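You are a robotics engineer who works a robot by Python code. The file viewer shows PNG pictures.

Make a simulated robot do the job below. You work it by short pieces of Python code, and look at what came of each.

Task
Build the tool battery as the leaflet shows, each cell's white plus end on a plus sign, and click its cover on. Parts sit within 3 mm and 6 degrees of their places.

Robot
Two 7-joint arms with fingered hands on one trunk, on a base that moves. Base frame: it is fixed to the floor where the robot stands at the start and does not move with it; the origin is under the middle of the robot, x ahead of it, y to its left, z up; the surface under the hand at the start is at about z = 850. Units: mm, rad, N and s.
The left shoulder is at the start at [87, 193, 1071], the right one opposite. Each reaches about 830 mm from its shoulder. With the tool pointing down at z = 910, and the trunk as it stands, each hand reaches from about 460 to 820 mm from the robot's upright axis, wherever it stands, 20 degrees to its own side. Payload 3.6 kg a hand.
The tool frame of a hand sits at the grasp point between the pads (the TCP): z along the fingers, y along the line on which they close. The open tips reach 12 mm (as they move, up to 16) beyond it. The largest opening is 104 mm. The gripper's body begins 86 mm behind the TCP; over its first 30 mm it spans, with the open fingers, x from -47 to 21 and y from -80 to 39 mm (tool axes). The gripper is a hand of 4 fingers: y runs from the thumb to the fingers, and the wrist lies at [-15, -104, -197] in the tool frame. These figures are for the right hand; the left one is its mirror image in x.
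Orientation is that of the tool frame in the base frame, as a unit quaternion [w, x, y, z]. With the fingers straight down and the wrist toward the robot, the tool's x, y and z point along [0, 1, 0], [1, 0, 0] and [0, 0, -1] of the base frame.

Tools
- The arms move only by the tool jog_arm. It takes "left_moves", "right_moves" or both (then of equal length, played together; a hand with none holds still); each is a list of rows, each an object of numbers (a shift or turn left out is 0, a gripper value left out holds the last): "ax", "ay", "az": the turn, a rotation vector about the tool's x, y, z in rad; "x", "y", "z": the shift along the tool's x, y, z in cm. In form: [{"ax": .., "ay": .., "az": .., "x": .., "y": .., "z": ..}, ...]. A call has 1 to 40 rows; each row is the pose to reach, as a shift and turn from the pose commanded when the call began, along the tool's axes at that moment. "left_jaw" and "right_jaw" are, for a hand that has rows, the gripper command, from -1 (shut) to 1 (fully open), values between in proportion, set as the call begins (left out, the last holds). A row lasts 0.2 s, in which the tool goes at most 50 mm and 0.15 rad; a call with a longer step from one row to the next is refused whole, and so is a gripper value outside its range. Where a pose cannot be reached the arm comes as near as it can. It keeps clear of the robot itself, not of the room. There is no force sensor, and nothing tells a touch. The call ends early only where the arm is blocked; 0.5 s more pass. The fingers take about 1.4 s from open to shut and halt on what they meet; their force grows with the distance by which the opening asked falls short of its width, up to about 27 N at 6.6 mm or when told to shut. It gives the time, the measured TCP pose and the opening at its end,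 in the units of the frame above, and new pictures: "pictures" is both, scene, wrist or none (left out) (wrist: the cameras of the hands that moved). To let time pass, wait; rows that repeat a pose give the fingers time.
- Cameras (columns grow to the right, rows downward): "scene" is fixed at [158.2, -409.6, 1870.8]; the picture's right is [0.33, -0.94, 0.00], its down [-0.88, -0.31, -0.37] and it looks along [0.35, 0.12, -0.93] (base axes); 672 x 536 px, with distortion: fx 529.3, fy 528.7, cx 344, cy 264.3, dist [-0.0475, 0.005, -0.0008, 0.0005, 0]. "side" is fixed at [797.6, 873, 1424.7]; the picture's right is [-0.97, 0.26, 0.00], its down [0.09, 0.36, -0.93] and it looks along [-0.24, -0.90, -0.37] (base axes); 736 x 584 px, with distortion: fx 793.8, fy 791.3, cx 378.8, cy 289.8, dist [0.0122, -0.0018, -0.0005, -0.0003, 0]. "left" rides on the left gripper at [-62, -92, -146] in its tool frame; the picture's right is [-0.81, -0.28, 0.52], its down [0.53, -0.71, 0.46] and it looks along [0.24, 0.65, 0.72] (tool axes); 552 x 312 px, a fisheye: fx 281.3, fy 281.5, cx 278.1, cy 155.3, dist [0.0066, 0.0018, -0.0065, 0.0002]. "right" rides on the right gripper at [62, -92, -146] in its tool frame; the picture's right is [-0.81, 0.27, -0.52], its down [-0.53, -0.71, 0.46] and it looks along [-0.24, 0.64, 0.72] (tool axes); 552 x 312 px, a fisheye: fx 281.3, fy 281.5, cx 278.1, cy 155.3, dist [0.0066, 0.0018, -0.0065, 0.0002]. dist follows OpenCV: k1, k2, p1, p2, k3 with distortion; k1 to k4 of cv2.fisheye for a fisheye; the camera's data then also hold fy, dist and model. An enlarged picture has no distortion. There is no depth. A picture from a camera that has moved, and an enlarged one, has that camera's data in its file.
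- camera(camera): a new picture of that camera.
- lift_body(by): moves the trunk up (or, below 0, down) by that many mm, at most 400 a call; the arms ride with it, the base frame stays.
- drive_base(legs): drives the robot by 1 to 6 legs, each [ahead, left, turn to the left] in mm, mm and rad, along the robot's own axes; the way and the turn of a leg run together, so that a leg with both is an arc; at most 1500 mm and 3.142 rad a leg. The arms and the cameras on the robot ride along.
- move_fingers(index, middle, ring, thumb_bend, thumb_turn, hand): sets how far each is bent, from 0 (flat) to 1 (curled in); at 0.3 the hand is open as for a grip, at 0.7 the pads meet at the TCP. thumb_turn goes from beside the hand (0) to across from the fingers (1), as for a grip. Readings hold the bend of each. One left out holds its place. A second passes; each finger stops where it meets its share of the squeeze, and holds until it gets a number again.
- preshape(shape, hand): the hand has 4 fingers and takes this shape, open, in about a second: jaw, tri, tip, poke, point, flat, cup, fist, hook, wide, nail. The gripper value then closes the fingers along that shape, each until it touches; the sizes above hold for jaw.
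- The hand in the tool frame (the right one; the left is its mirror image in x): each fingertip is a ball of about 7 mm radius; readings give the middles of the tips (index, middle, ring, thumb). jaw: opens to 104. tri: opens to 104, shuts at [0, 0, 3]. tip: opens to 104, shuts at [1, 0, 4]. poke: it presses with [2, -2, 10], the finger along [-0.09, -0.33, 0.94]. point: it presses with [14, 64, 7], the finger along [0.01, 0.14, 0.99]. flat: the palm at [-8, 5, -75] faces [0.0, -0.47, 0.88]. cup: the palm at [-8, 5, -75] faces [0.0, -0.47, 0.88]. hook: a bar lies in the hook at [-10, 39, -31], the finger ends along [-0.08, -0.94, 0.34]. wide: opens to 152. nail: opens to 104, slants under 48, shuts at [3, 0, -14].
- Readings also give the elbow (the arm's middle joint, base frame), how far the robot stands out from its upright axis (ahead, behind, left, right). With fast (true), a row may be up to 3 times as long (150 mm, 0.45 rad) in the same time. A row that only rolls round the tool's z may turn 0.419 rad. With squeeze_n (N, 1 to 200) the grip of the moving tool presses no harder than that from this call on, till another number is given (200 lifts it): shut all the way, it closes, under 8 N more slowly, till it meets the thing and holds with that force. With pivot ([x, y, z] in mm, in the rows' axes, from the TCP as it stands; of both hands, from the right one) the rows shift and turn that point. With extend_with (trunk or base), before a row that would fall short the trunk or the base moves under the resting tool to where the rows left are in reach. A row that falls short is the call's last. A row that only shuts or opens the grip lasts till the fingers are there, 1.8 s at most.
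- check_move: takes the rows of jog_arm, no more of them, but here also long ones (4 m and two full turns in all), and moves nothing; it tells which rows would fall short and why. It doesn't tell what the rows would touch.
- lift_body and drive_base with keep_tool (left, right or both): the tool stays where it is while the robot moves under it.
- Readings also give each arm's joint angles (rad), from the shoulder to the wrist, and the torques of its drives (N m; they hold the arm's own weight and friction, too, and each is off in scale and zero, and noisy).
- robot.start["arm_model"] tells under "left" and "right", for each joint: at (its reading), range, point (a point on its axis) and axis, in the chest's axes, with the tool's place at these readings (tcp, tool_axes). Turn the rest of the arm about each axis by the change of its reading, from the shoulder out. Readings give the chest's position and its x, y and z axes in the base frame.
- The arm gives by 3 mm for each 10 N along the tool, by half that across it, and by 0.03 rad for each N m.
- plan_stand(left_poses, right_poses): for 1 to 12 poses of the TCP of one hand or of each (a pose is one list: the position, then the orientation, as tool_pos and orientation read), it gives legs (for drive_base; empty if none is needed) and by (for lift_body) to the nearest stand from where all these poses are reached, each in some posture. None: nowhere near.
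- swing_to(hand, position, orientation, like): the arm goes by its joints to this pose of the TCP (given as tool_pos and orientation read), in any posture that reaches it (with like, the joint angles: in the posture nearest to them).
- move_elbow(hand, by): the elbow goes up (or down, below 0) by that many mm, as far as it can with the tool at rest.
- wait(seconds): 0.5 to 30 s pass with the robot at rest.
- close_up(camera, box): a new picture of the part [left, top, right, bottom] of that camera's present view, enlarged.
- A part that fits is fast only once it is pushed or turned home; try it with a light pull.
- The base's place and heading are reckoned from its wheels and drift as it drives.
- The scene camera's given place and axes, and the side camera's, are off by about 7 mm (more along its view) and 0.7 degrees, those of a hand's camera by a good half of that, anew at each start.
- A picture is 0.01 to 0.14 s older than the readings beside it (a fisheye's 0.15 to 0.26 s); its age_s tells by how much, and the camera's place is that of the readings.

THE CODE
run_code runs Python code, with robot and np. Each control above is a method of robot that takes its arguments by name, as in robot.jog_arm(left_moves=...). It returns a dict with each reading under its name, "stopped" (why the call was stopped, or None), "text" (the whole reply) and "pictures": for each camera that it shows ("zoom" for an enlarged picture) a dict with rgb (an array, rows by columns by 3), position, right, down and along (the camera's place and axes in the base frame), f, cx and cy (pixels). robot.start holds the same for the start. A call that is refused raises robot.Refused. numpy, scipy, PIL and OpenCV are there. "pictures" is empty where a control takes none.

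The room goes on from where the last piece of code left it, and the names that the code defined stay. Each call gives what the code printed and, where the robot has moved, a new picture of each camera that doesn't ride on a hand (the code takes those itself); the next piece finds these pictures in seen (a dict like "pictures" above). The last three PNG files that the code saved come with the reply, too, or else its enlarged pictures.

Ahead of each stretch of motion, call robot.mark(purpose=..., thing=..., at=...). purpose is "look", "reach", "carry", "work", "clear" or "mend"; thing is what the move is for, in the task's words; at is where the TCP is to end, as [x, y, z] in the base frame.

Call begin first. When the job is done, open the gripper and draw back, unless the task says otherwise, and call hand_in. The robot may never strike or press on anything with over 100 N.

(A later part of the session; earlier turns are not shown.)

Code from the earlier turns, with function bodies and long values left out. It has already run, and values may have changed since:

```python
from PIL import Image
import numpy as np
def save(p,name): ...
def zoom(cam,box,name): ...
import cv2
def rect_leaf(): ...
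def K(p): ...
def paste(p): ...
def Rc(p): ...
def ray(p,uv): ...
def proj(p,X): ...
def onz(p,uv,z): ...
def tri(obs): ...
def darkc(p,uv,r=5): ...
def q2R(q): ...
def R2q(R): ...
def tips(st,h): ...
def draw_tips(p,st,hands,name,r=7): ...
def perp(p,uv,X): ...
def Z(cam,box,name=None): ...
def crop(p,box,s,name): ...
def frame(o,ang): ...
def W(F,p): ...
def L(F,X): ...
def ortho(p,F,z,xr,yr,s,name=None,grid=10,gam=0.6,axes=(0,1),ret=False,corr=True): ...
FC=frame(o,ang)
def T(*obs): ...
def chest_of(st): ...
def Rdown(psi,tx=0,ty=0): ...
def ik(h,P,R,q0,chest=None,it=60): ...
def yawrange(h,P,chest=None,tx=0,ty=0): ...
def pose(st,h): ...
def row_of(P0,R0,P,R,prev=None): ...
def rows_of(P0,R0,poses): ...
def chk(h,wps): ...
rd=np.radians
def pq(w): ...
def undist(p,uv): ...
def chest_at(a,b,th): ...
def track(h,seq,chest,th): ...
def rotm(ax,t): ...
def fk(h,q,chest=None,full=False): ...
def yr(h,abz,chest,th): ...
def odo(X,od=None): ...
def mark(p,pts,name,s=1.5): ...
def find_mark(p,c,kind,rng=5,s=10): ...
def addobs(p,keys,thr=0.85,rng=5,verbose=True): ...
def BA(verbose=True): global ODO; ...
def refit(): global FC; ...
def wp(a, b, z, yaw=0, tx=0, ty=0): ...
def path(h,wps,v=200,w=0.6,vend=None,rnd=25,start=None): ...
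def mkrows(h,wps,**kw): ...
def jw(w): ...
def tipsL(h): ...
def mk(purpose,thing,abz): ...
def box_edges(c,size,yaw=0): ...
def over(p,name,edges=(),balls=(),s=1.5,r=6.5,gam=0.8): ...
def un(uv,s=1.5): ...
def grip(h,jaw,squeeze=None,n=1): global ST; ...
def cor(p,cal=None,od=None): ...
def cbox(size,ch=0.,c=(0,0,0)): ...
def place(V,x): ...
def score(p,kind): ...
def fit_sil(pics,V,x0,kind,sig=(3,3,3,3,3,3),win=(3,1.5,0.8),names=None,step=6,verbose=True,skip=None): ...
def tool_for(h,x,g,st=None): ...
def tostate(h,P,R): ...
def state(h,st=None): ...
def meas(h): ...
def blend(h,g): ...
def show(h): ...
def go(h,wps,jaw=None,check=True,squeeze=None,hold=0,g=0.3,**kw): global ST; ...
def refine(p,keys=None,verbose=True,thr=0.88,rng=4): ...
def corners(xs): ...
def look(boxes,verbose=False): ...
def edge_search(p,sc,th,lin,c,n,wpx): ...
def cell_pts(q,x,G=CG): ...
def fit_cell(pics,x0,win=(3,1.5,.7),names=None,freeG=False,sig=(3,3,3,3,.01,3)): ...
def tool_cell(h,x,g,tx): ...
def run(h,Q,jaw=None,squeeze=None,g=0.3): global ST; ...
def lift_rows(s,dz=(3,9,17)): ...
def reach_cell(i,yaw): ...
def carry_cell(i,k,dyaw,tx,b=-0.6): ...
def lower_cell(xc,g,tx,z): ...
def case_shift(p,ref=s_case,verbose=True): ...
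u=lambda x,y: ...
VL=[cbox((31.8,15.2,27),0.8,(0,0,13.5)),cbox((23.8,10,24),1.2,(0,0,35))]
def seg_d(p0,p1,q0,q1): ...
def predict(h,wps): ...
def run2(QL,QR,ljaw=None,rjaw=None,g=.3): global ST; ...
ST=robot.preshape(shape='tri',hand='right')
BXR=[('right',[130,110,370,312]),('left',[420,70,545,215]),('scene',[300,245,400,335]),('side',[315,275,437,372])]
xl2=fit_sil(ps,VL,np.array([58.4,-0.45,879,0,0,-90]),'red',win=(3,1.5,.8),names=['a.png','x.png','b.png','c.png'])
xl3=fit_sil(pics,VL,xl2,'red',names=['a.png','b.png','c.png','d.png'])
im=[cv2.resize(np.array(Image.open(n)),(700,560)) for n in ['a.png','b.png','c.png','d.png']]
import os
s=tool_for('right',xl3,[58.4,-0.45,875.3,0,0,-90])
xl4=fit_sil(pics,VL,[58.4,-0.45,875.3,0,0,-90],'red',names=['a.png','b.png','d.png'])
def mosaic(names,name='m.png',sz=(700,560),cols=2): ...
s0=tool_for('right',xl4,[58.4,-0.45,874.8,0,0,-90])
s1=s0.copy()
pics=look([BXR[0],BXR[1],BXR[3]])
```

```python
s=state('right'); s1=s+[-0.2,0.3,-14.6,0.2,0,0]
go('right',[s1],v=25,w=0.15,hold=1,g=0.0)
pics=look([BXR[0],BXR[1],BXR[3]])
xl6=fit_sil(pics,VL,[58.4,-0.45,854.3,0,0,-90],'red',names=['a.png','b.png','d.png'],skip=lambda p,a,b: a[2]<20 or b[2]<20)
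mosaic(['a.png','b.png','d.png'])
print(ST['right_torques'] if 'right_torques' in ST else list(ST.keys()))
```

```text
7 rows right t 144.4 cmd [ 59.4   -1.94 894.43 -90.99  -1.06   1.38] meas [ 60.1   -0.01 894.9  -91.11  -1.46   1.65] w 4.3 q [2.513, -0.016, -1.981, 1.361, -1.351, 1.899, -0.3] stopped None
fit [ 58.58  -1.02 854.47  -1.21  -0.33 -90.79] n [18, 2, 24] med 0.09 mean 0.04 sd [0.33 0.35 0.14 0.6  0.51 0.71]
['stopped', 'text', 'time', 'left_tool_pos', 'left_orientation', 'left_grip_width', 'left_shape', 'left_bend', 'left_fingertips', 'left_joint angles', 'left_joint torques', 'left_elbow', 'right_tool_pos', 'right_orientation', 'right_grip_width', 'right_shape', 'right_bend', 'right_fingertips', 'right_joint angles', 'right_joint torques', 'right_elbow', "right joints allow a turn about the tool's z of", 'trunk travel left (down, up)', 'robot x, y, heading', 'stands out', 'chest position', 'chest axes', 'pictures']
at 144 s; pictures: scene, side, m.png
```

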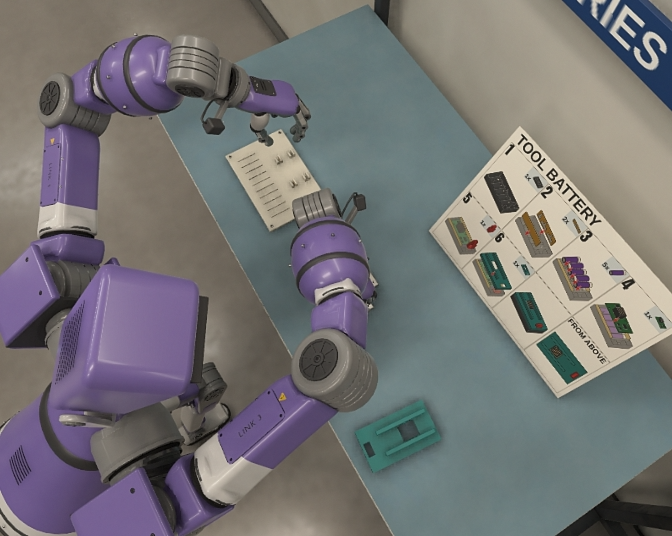

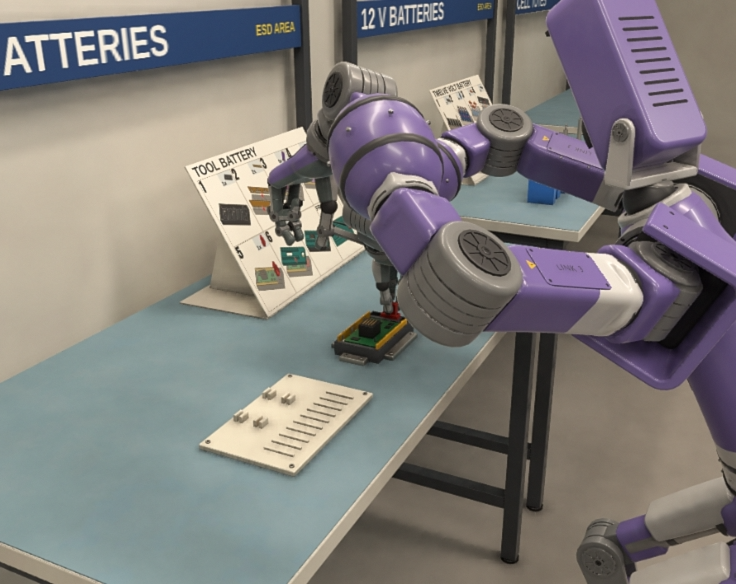

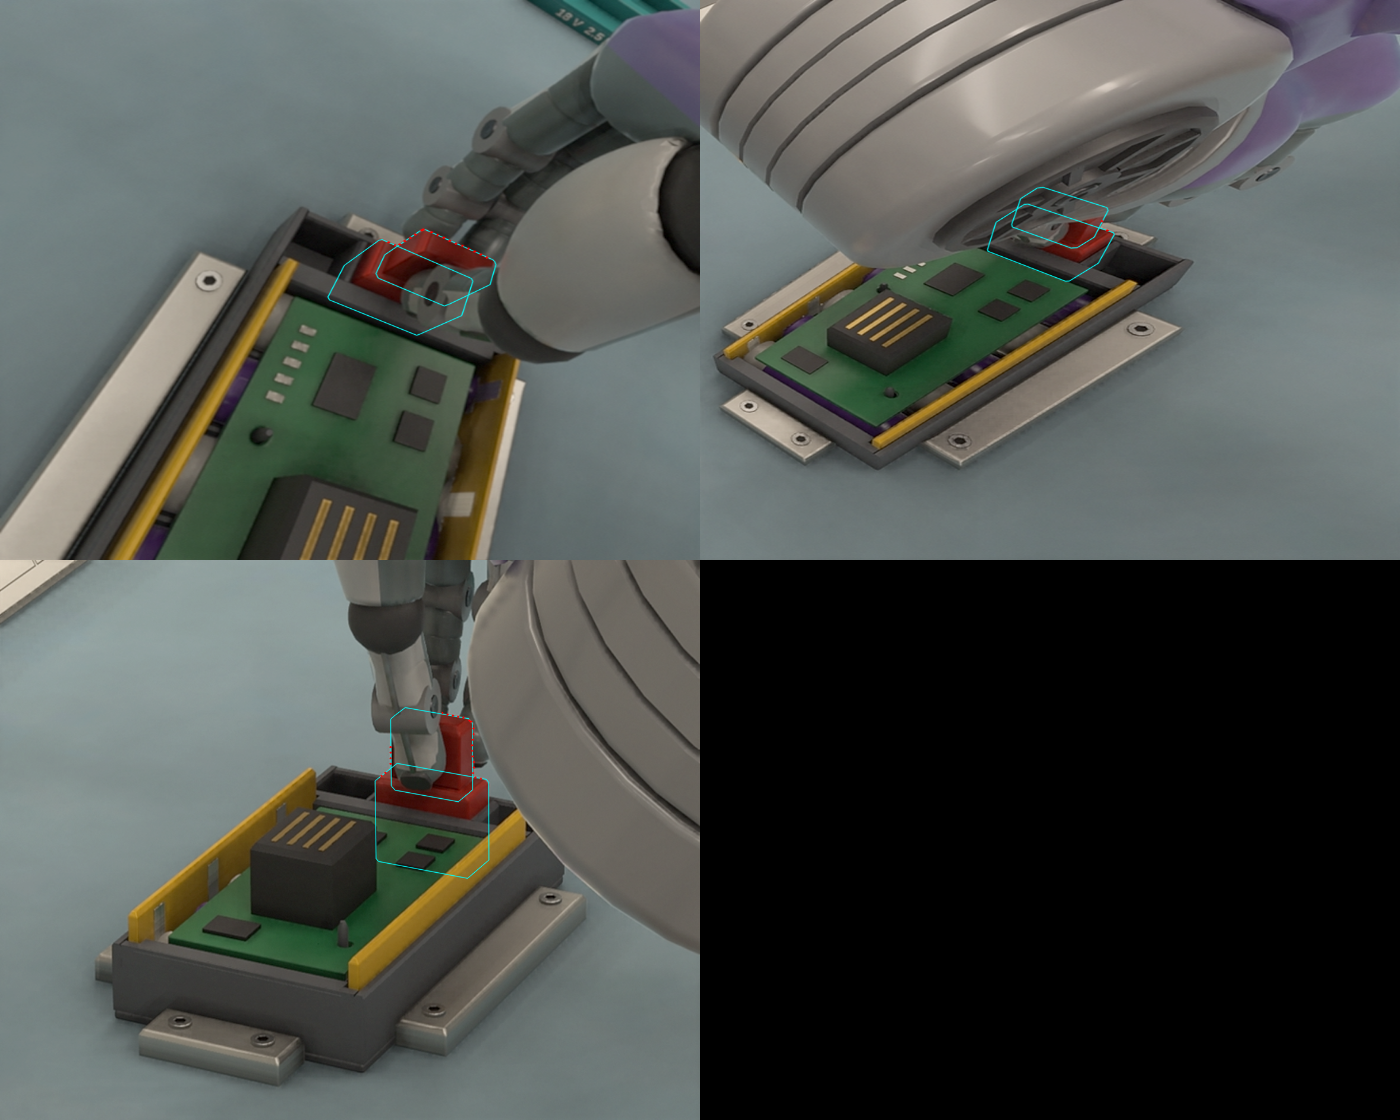

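```python
pc=Z('scene',[342,388,454,480],'cov.png')
pl=Z('scene',[462,238,600,390],'leaf.png')
pl2=Z('side',[250,205,370,300],'leaf2.png')
print(pc['rgb'].shape)
```

```text
(538, 672, 3)
at 144 s; pictures: cov.png, leaf.png, leaf2.png
```

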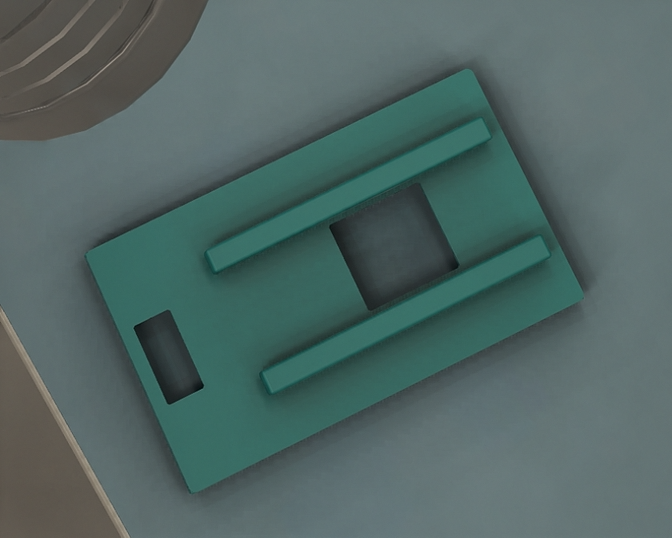

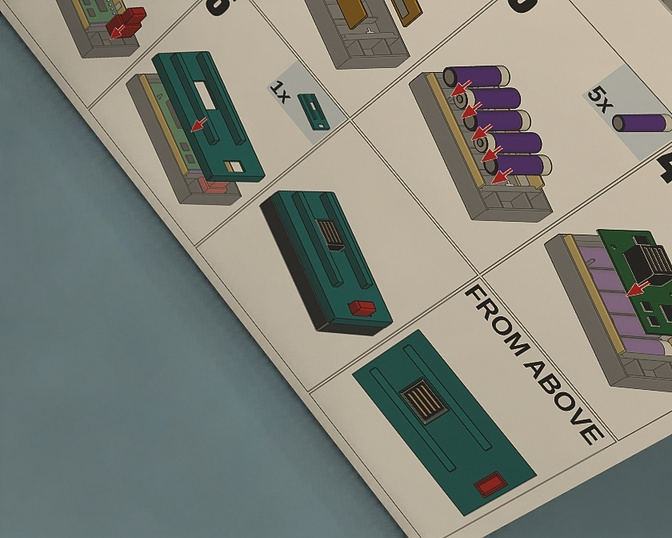

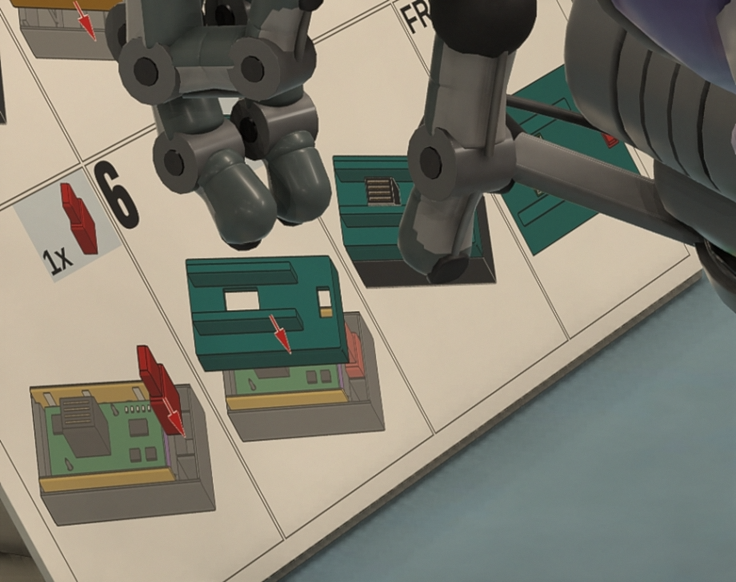

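```python
ortho(pc,FC,865,(265,385),(-160,20),6,'o.png')
pr=robot.camera(camera='right')['pictures']['right']; pr['cam']='right'; save(pr,'r.png')
pr2=Z('right',[280,40,480,153],'r2.png')
```

```text
at 144 s; pictures: o.png, r.png, r2.png
```

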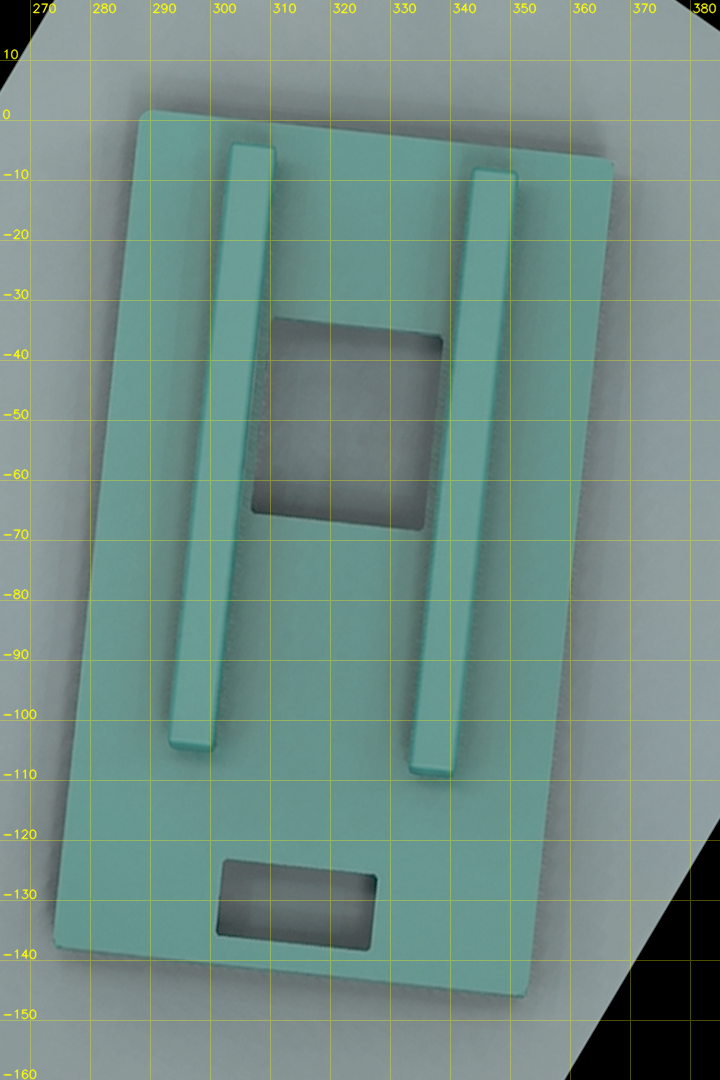

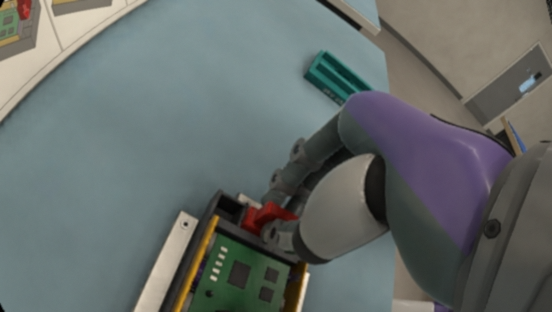

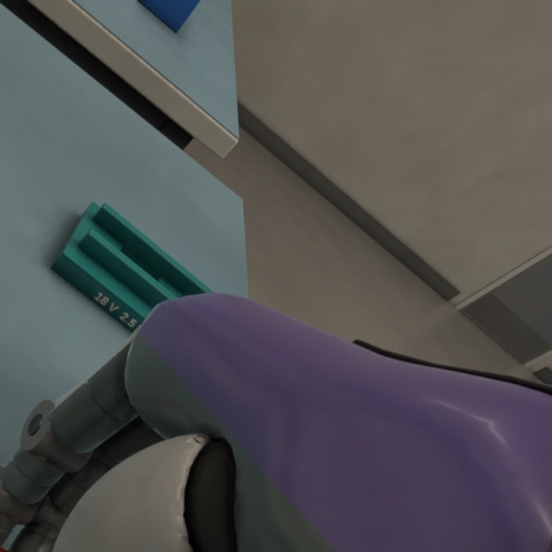

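```python
pr3=Z('right',[295,42,385,112],'r2.png')
def ofs(p0,p):
    # carry the PnP correction of p0 (same camera, same pose) to p
    D,t=p0['T']; p.pop('fix',None); q=cor(p)
    p['fix']=dict(position=D@q['position']+t,right=D@q['right'],down=D@q['down'],along=D@q['along'])
ofs(pics[0],pr3)
print(pr3['rgb'].shape)
```

```text
(552, 552, 3)
at 144 s; pictures: r2.png
```

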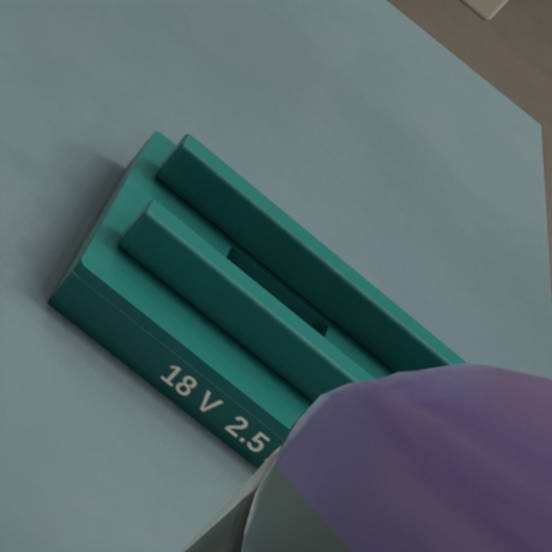

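```python
def ray(p,uv):
    q=cor(p); d=q['along']+q['right']*(uv[0]-q['cx'])/q['f']+q['down']*(uv[1]-q['cy'])/q['f']; return L(FC,q['position']), FC[1].T@d/np.linalg.norm(d)
def zat(p,uv,ab):
    o,d=ray(p,uv); t=((np.array(ab)-o[:2])@d[:2])/(d[:2]@d[:2]); return o+t*d
print(zat(pr3,(48,302),(288.3,1.9)), zat(pr3,(79,262),(288.3,1.9)), zat(pr3,(158,130),(367.3,-6.3)))
print(zat(pr3,(119,245),(303.3,-4.5)), zat(pr3,(147,208),(303.3,-4.5)), zat(pr3,(156,178),(343.5,-8.7)),zat(pr3,(187,134),(351,-9.5)))
print(L(FC,cor(pc)['position']))
```

```text
[288.31   1.97 851.83] [288.36   2.2  864.82] [367.24  -6.68 865.35]
[303.11  -5.43 866.2 ] [303.2   -4.99 877.64] [343.28  -9.83 865.78] [350.85 -10.32 876.27]
[ 321.37 -190.08 1884.47]
at 144 s; pictures: none, as the robot has not moved
```

```python
import linecache,re
rayL=ray
def zat(p,uv,ab):
    o,d=rayL(p,uv); t=((np.array(ab)-o[:2])@d[:2])/(d[:2]@d[:2]); return o+t*d
found=[]
for k,v in linecache.cache.items():
    if len(v)==4:
        src=''.join(v[2])
        for m in re.finditer(r'^def ray\(.*?(?=^\S)',src,re.S|re.M): found.append((k,m.group(0)))
for k,s_ in found: print(k); print(s_)
print(tipsL('right')); print(ST['right_fingertips'])
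```

```text
code8
code95
[[ 69.36   8.72 891.29]
 [ 69.73  -8.98 890.99]
 [ 53.53 -26.68 959.92]
 [ 49.1    0.79 891.33]]
[[8.8, 9.0, 4.1], [-8.9, 9.7, 3.9], [-24.9, -4.4, -65.9], [0.5, -11.1, 3.3]]
at 144 s; pictures: none, as the robot has not moved
```

```python
exec(found[0][1])
CY=-95.93; CC=np.array([320.5,-72.05]); ux=np.array([np.cos(rd(CY)),np.sin(rd(CY))])
gp=CC-4*ux
s=state('right')
mk('clear','red latch',[s[0],s[1],935])
grip('right',jw(24))
mk('reach','cover',[gp[0],gp[1],880])
ok=go('right',[[s[0],s[1],945,s[3],0,0],[gp[0]-20,gp[1]+5,945,CY,0,0],[gp[0],gp[1],903,CY,0,0]],jaw=jw(62),v=200,rnd=22,hold=1)
print(tipsL('right')); print(ST['right_fingertips'])
pr=Z('right',[130,60,420,312],'r.png')
ps=Z('side',[315,275,437,372],'s.png'); refine(ps,thr=.78)
psc=Z('scene',[300,245,400,335],'sc.png'); refine(psc)
```

```text
right t 145.8 cmd [ 59.4   -1.94 894.43 -90.99  -1.06   1.38] meas [ 60.09  -0.15 894.6  -91.11  -1.46   1.65] w 22.1 q [2.513, -0.016, -1.981, 1.361, -1.351, 1.899, -0.3] stopped None
[[8.7, 19.1, 3.8], [-8.0, 19.6, 3.9], [-24.6, -6.4, -56.2], [-1.0, -19.1, 2.5]]
13 rows right t 148.6 cmd [320.91 -68.07 903.   -95.93   0.     0.  ] meas [320.36 -68.6  903.1  -96.23   0.05   0.11] w 62.4 q [2.745, 0.808, -2.185, 2.056, -1.525, 1.85, -0.368] stopped None
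[[358.89 -63.95 898.19]
 [357.48 -80.6  899.56]
 [310.54 -92.58 958.26]
 [281.23 -64.02 900.13]]
[[8.8, 37.8, 4.9], [-7.9, 38.2, 3.5], [-24.8, -7.2, -55.2], [0.3, -39.4, 3.0]]
side 4 marks shift [-0.16 -0.07 -0.01] rot [-0.08 -0.1  -0.06] case None rms 0.07
scene 7 marks shift [-0.01  0.04 -0.13] rot [ 0.02 -0.1   0.09] case None rms 0.05
at 149 s; pictures: scene, side, r.png, s.png, sc.png
```

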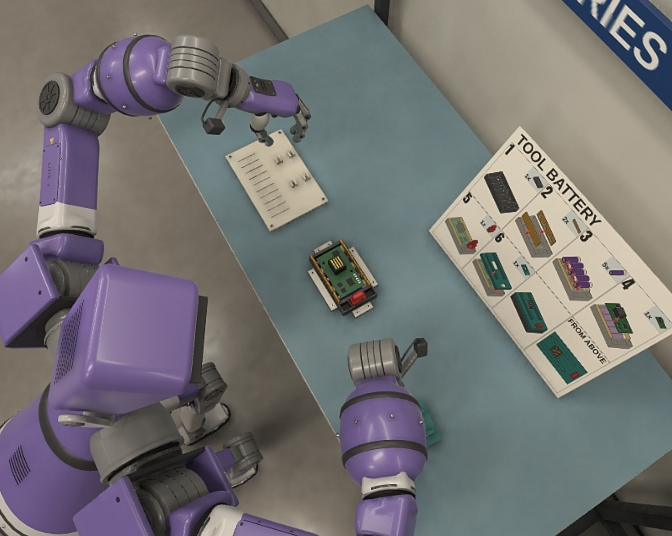

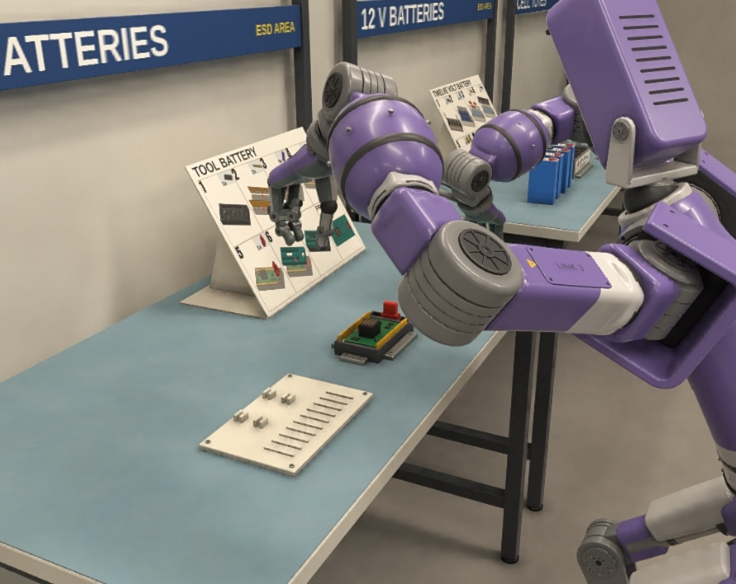

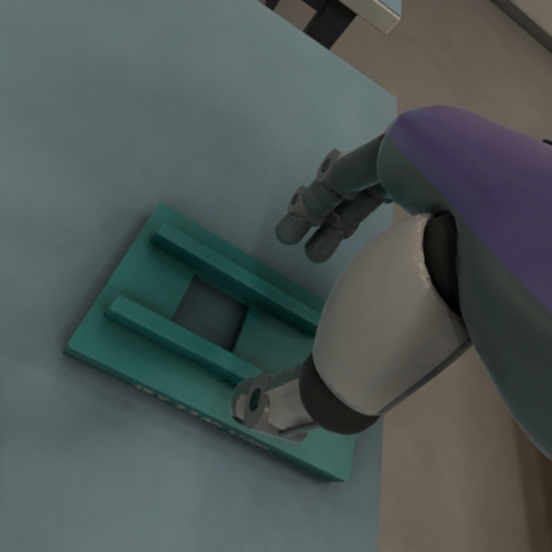

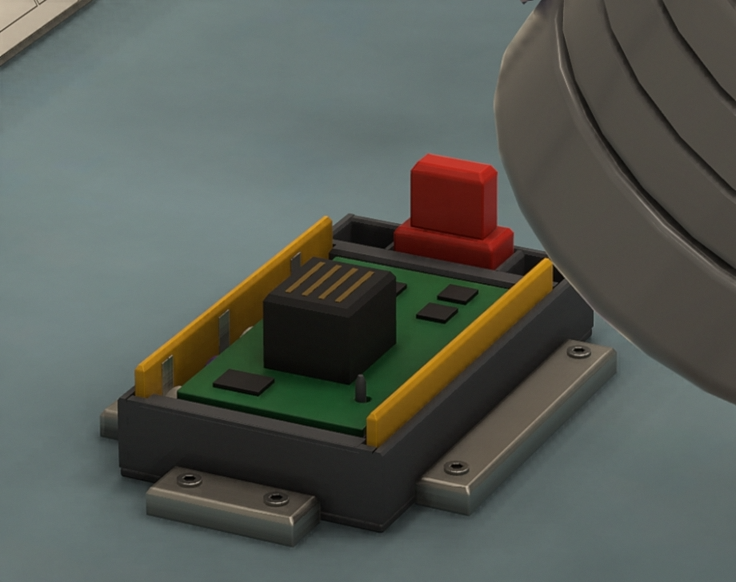

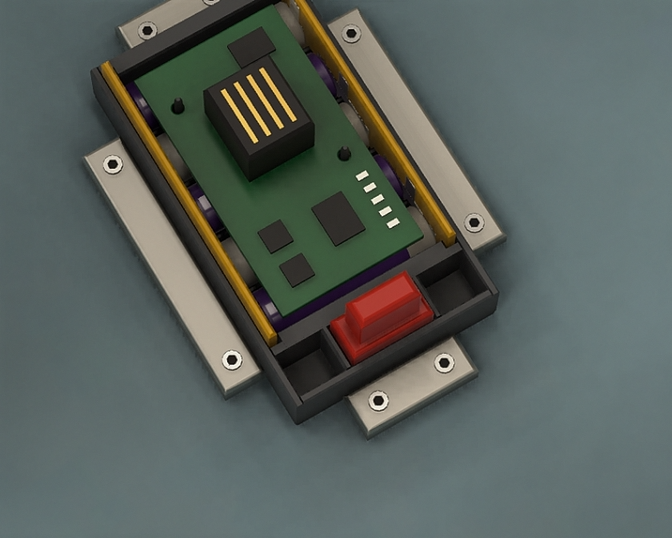

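```python
sc_pre=Z('scene',[298,233,388,323]); refine(sc_pre); sd_pre=ps
lf_pre=Z('left',[420,70,545,215]); refine(lf_pre)
xl7=fit_sil([sc_pre,sd_pre,lf_pre],VL,[58.4,-0.45,854.1,0,0,-90],'red',skip=lambda p,a,b: a[2]<20 or b[2]<20)
case_shift(sc_pre)
o1=ortho(sc_pre,FC,874.2,(-80,80),(-48,48),8,None); o2=ortho(sc_pre,FC,884,(-80,80),(-48,48),8,None)
Image.fromarray(np.vstack([o1,o2])).save('o.png')
# cover model: origin at bottom centre, +x to the small window
def rect(x0,x1,y0,y1,z): 
    P=[(x0,y0,z),(x1,y0,z),(x1,y1,z),(x0,y1,z)]; return [(np.array(P[i],float),np.array(P[(i+1)%4],float)) for i in range(4)]
def loc(ab): 
    d=np.array(ab)-CC; return np.round([d@ux, d@np.array([-ux[1],ux[0]])],1)
print('big',[loc(x).tolist() for x in [(310.5,-32.8),(338.8,-35.7),(335.5,-68.3),(306.8,-65.4)]])
print('small',[loc(x).tolist() for x in [(302.2,-123),(327.8,-125.7),(326.6,-138.3),(301,-135.7)]])
cam=L(FC,cor(pc)['position'])
def up(ab,z): return cam[:2]+(np.array(ab)-cam[:2])*(cam[2]-z)/(cam[2]-865)
print('rails',[loc(up(x,876.5)).tolist() for x in [(303.4,-3.8),(310.9,-4.6),(300.8,-104),(293.2,-103.3),(343.6,-8),(351.2,-8.8),(340.7,-108.4),(333.2,-107.6)]])
```

```text
scene 8 marks shift [ 0.03  0.07 -0.16] rot [ 0.04 -0.06 -0.07] case None rms 0.05
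left 6 marks shift [2.25 2.15 0.41] rot [ 0.66 -0.55 -0.63] case None rms 0.04
fit [ 58.96  -0.27 853.85   0.18   0.03 -89.91] n [19, 39, 20] med 0.15 mean 0.02 sd [0.47 0.26 0.12 0.6  0.6  0.77]
[[0.2, -0.5, 0.76], [0.2, -0.5, 0.75], [0.1, -0.3, 0.77], [0.1, 1.8, 0.55]]
big [[-38.0, -14.0], [-38.0, 14.4], [-5.3, 14.5], [-5.2, -14.3]]
small [[52.6, -12.9], [52.6, 12.8], [65.3, 12.9], [65.3, -12.8]]
rails [[-64.0, -23.6], [-64.0, -16.2], [34.8, -16.0], [34.8, -23.5], [-64.0, 16.3], [-64.0, 23.9], [35.0, 23.7], [35.0, 16.3]]
at 149 s; pictures: o.png
```

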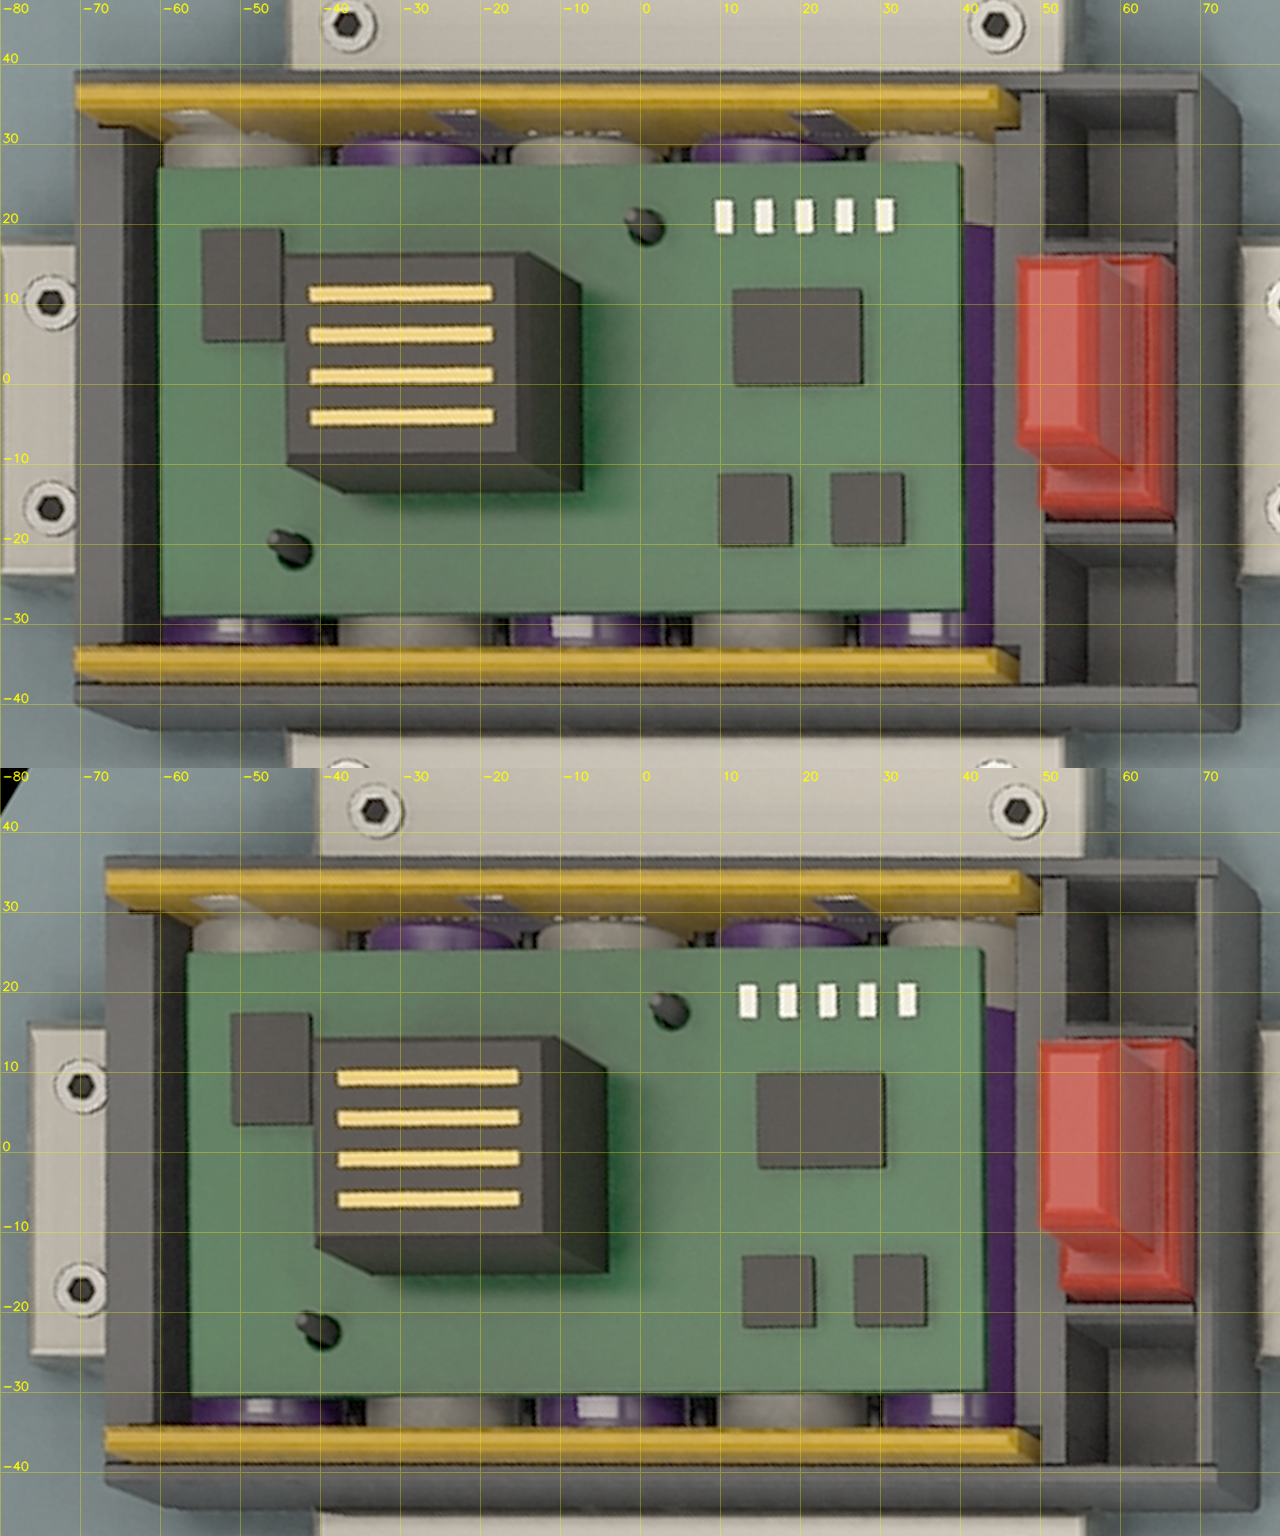

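```python
def cover_edges(x,full=True):
    E=rect(-70.2,70.2,-39.6,39.6,0)+rect(-70.2,70.2,-39.6,39.6,13.6)+[(np.array([sx*70.2,sy*39.6,0]),np.array([sx*70.2,sy*39.6,13.6])) for sx in(-1,1) for sy in(-1,1)]
    if full:
        E+=rect(-38,-5.25,-14.3,14.3,13.6)+rect(52.6,65.3,-12.85,12.85,13.6)
        for sy in(-1,1): E+=rect(-64.4,35.4,sy*16,sy*24,25.4)+rect(-64.4,35.4,sy*16,sy*24,13.6)
    return [tuple(place(np.array([a,b]),np.array(x,float))) for a,b in E]
xc0=np.array([CC[0],CC[1],851.4,0,0,CY])
pr=Z('right',[150,130,350,300])
over(pr,'r.png',cover_edges(xc0),balls=tips(ST,'right'),s=2)
E=box_edges((-10,33.65,879),(114,3.3,10))+box_edges((-10,-36.35,879),(114,3.3,10))
over(sd_pre,'s.png',E,s=2); over(lf_pre,'l.png',E,s=2)
```

```text
at 149 s; pictures: r.png, s.png, l.png
```

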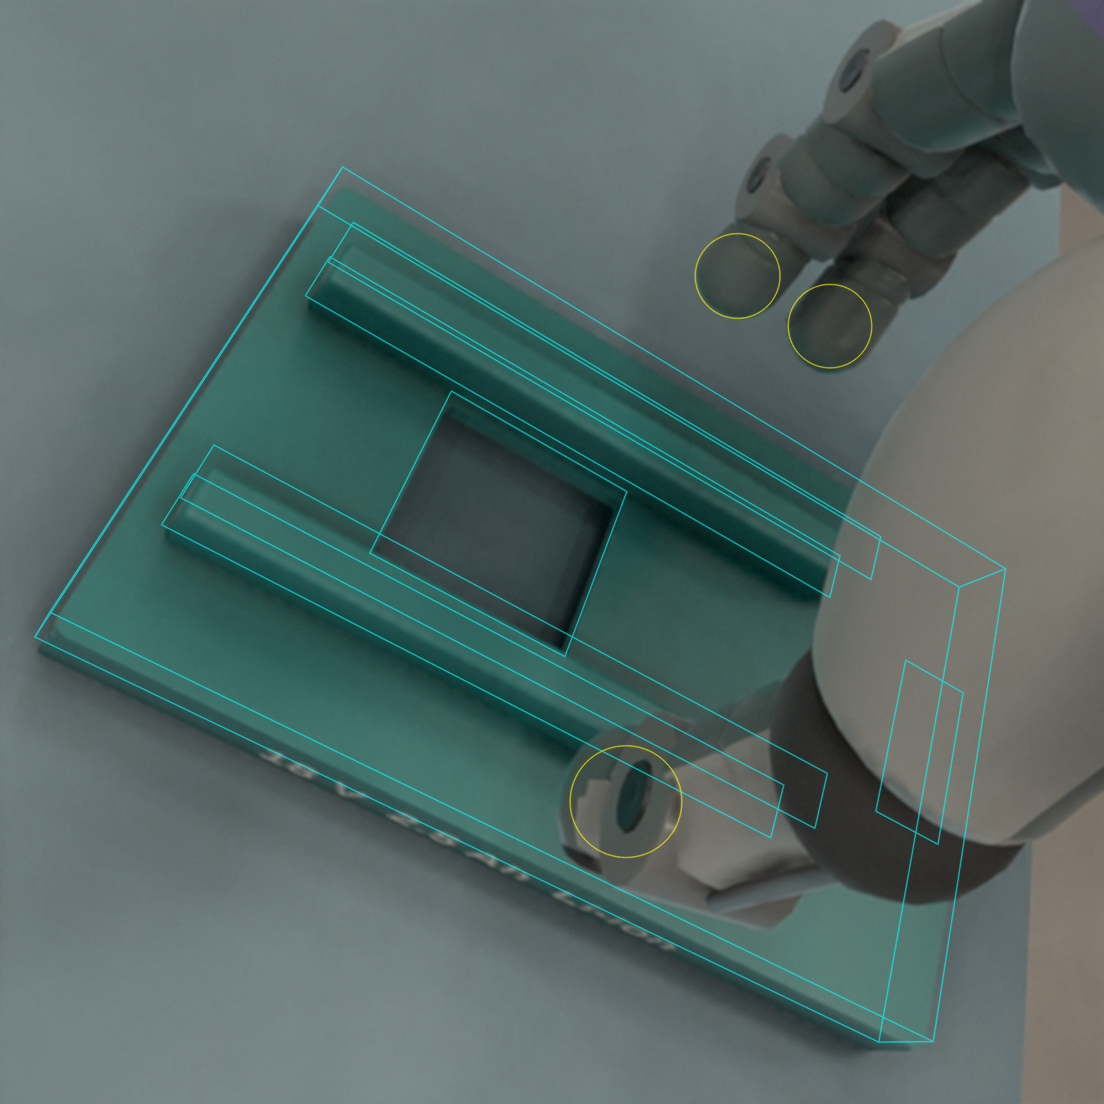

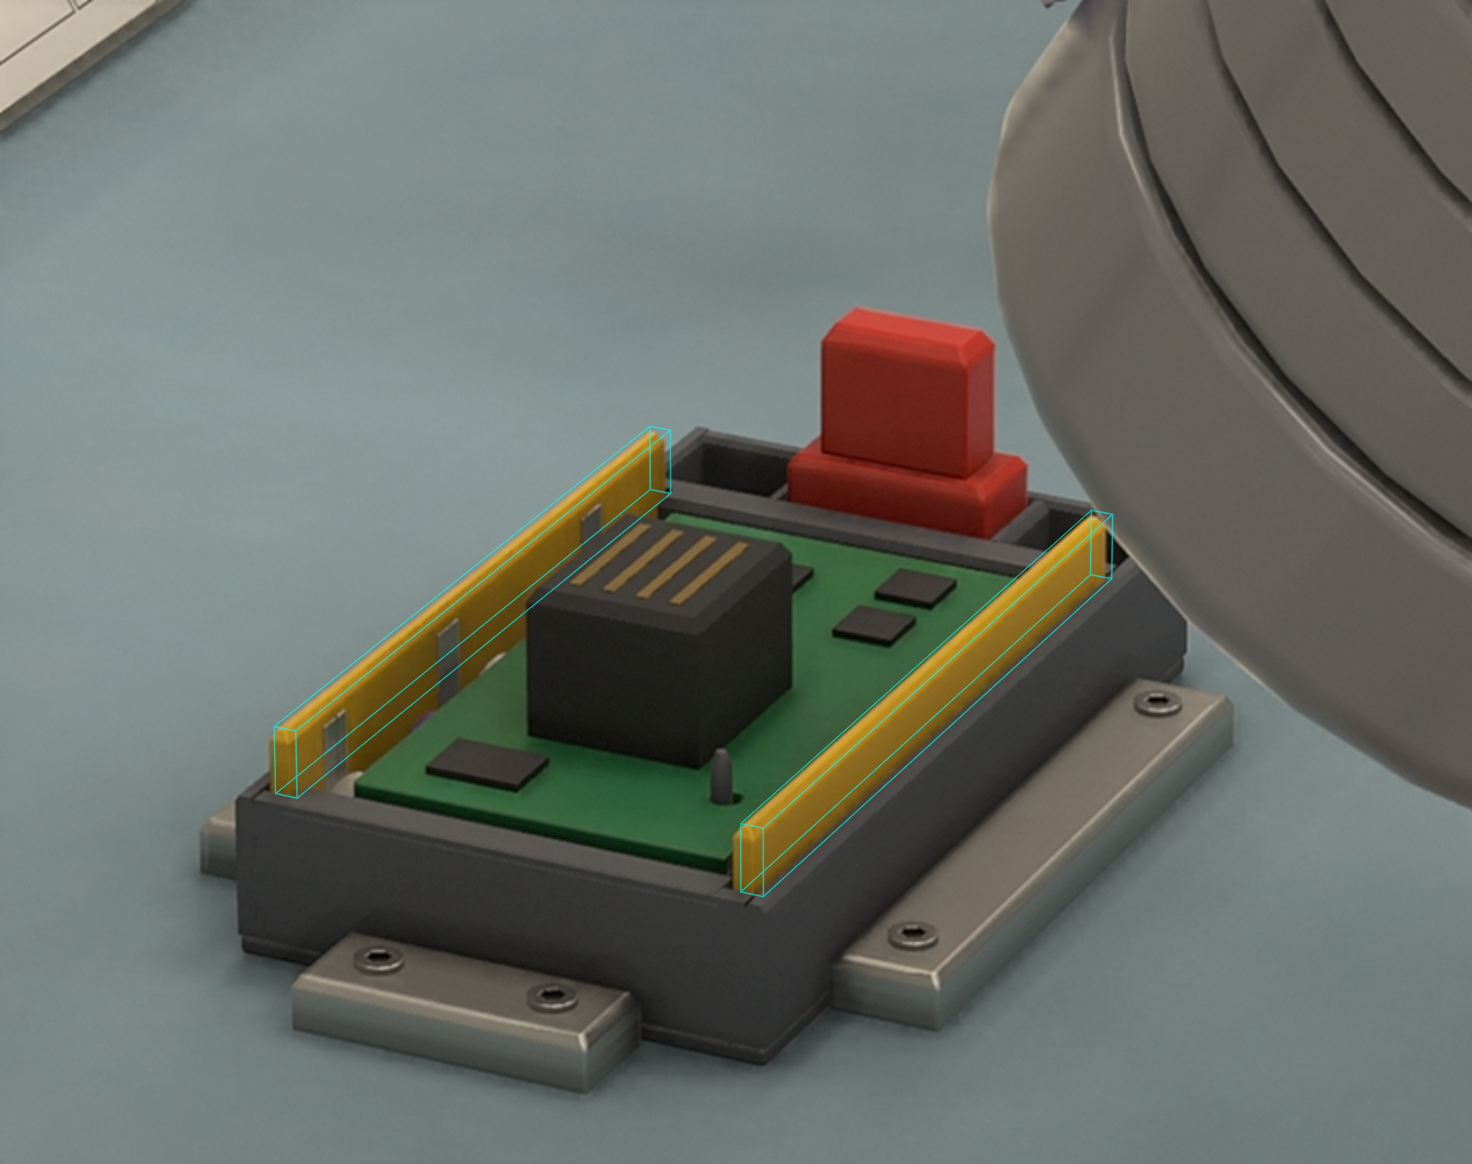

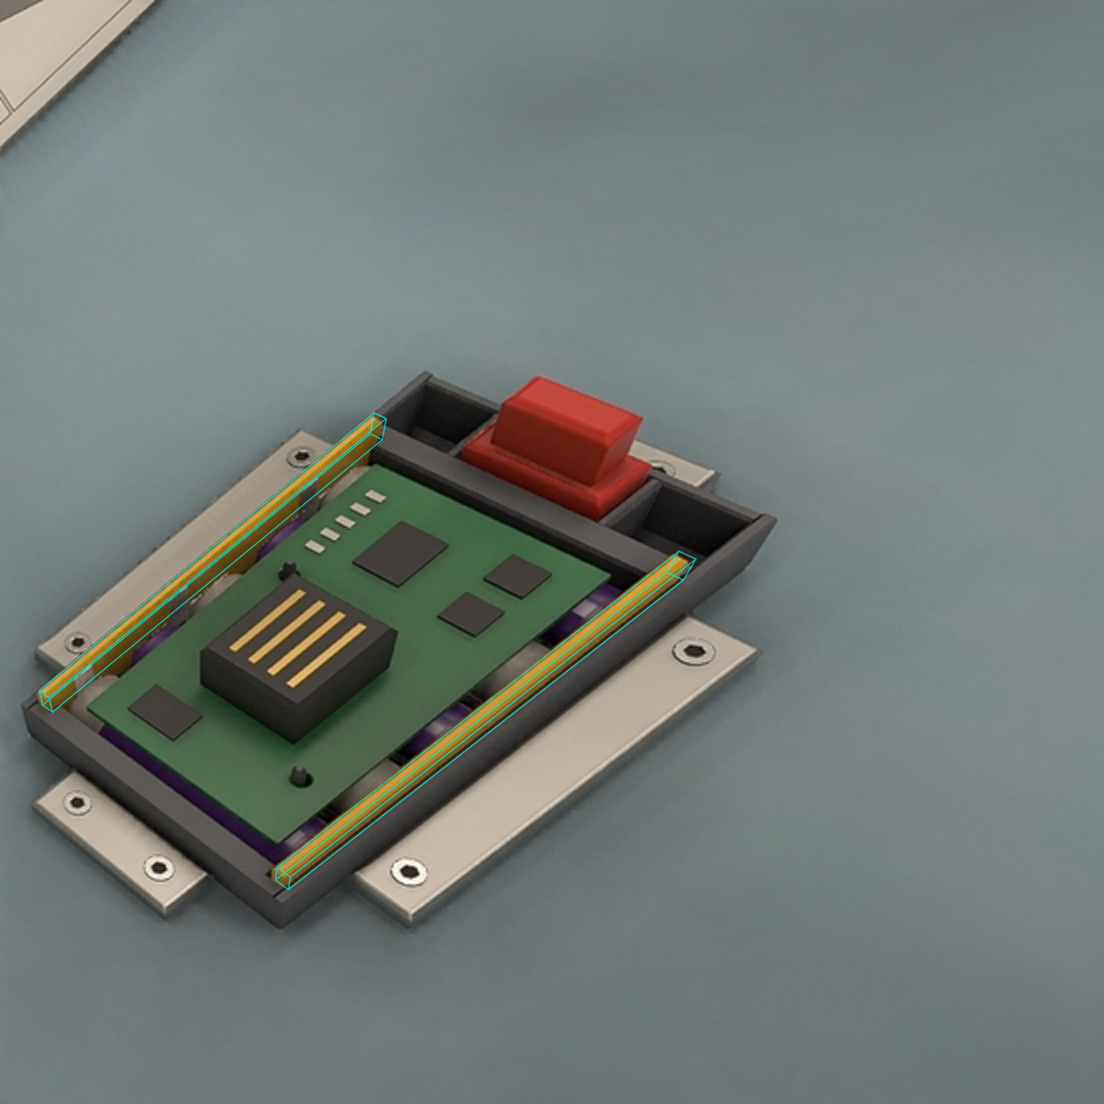

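```python
VC=cbox((140.4,79.2,13.6),0.6,(0,0,6.8))
sc_,th=score(pr,'teal'); print(sc_[300,100],sc_[50,50],sc_[400,200],sc_[260,250])
xc1=fit_sil([pr],VC,xc0,'teal',sig=(3,3,3,1,1,2),win=(4,2,1),names=['a.png'])
over(pr,'r.png',cover_edges(xc1),balls=tips(ST,'right'),s=2)
print(meas('right'),state('right'))
```

```text
0.1928934 0.04491018 0.16666667 0.07103825
fit [319.49 -72.93 849.44   0.51   0.29 -95.47] n [143] med 0.09 mean -0.13 sd [0.43 0.07 1.02 0.86 0.91 0.09]
[320.36 -68.6  903.1  -96.23   0.05   0.11] [320.75 -68.23 903.03 -96.02   0.01   0.03]
at 149 s; pictures: a.png, r.png
```

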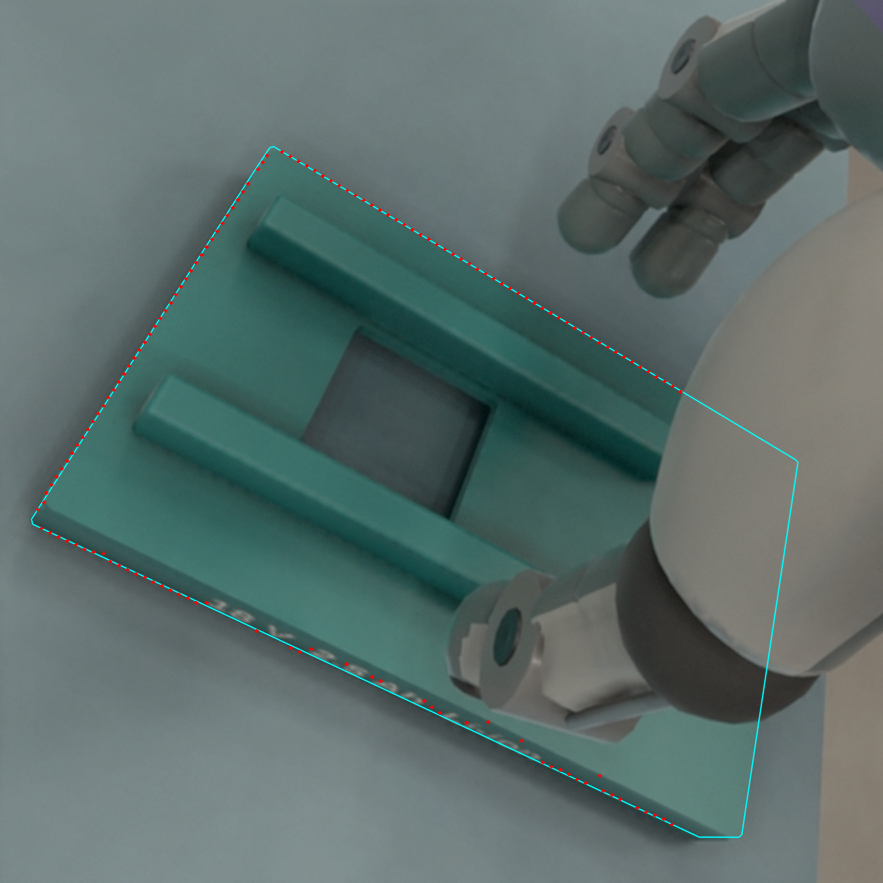

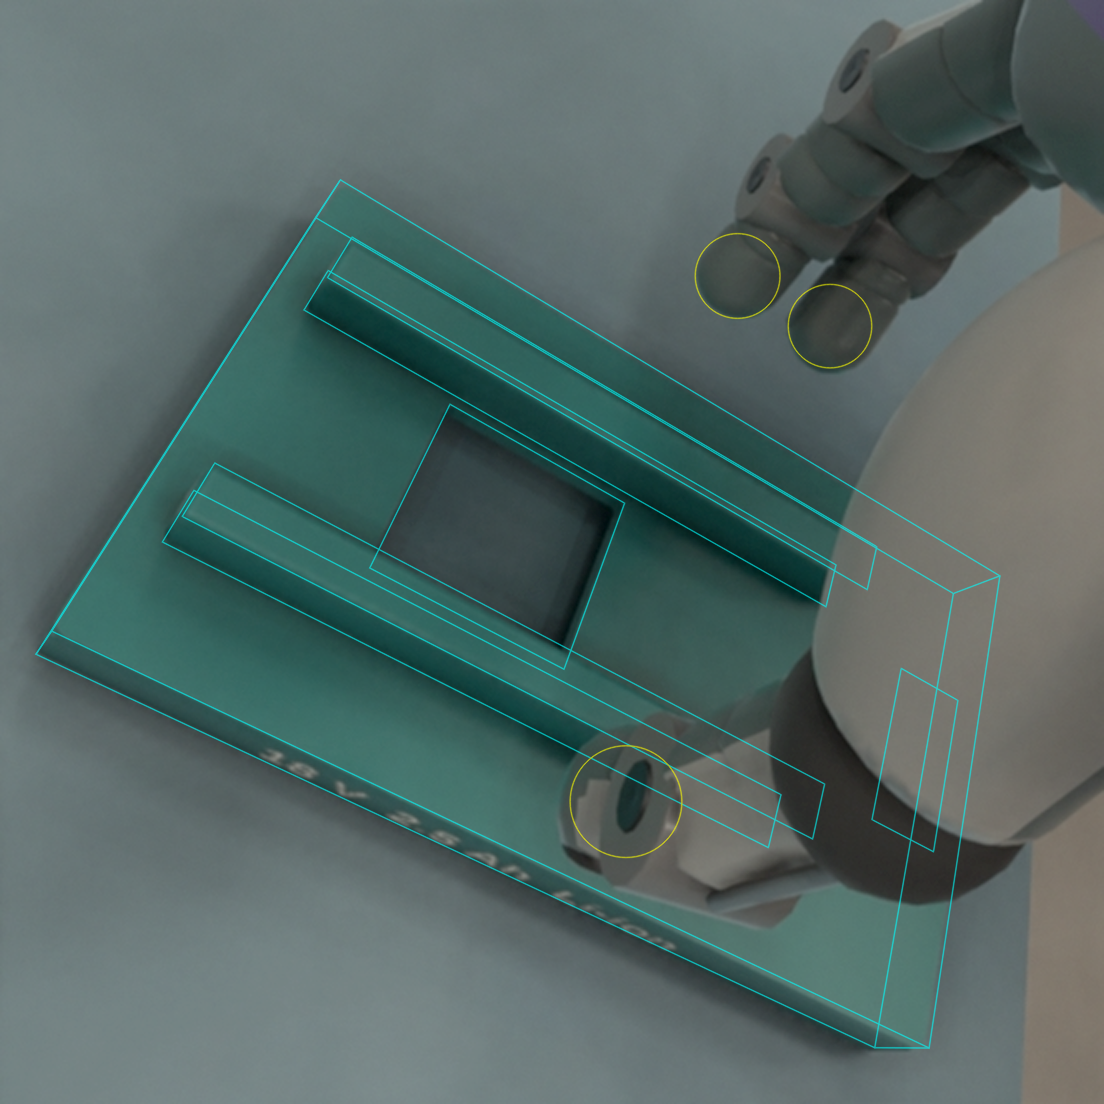

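```python
go('right',[[320.9,-68.5,876.8,-95.7,0,0]],jaw=jw(56),v=70,g=0.1)
print(tipsL('right')); print(ST['right_fingertips'])
grip('right',-1,squeeze=15)
print(tipsL('right'))
pr=Z('right',[130,110,370,312])
xc2=fit_sil([pr],VC,xc1,'teal',sig=(3,3,3,1,1,2),win=(4,2,1))
over(pr,'r.png',cover_edges(xc2),balls=tips(ST,'right'),s=2)
pr_=Z('right',[215,175,315,275],'r2.png')
```

```text
5 rows right t 149.9 cmd [320.9 -68.5 876.8 -95.7   0.    0. ] meas [321.18 -68.17 877.5  -95.51  -0.04  -0.11] w 55.7 q [2.688, 0.808, -2.204, 2.063, -1.578, 1.81, -0.346] stopped None
[[356.86 -62.78 873.31]
 [355.15 -79.49 873.84]
 [311.6  -92.06 932.74]
 [285.62 -65.05 874.07]]
[[8.8, 35.0, 4.2], [-8.0, 34.9, 3.7], [-24.8, -7.2, -55.2], [-0.3, -35.7, 3.4]]
right t 151.4 cmd [320.93 -68.47 876.87 -95.68  -0.    -0.01] meas [321.1  -68.24 877.4  -95.51   0.     0.  ] w 41.0 q [2.688, 0.808, -2.204, 2.063, -1.578, 1.81, -0.346] stopped None
[[9.3, 28.1, 4.5], [-9.1, 28.4, 4.2], [-25.1, -6.9, -60.4], [-0.2, -29.8, 3.2]]
[[349.97 -61.68 872.9 ]
 [348.5  -80.02 873.2 ]
 [311.82 -92.56 937.8 ]
 [291.42 -65.57 874.2 ]]
fit [321.19 -72.49 848.09   5.    -4.81 -95.72] n [110] med 0.11 mean -0.08 sd [0.2  0.11 0.38 0.44 1.01 0.1 ]
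at 151 s; pictures: scene, side, r.png, r2.png
```

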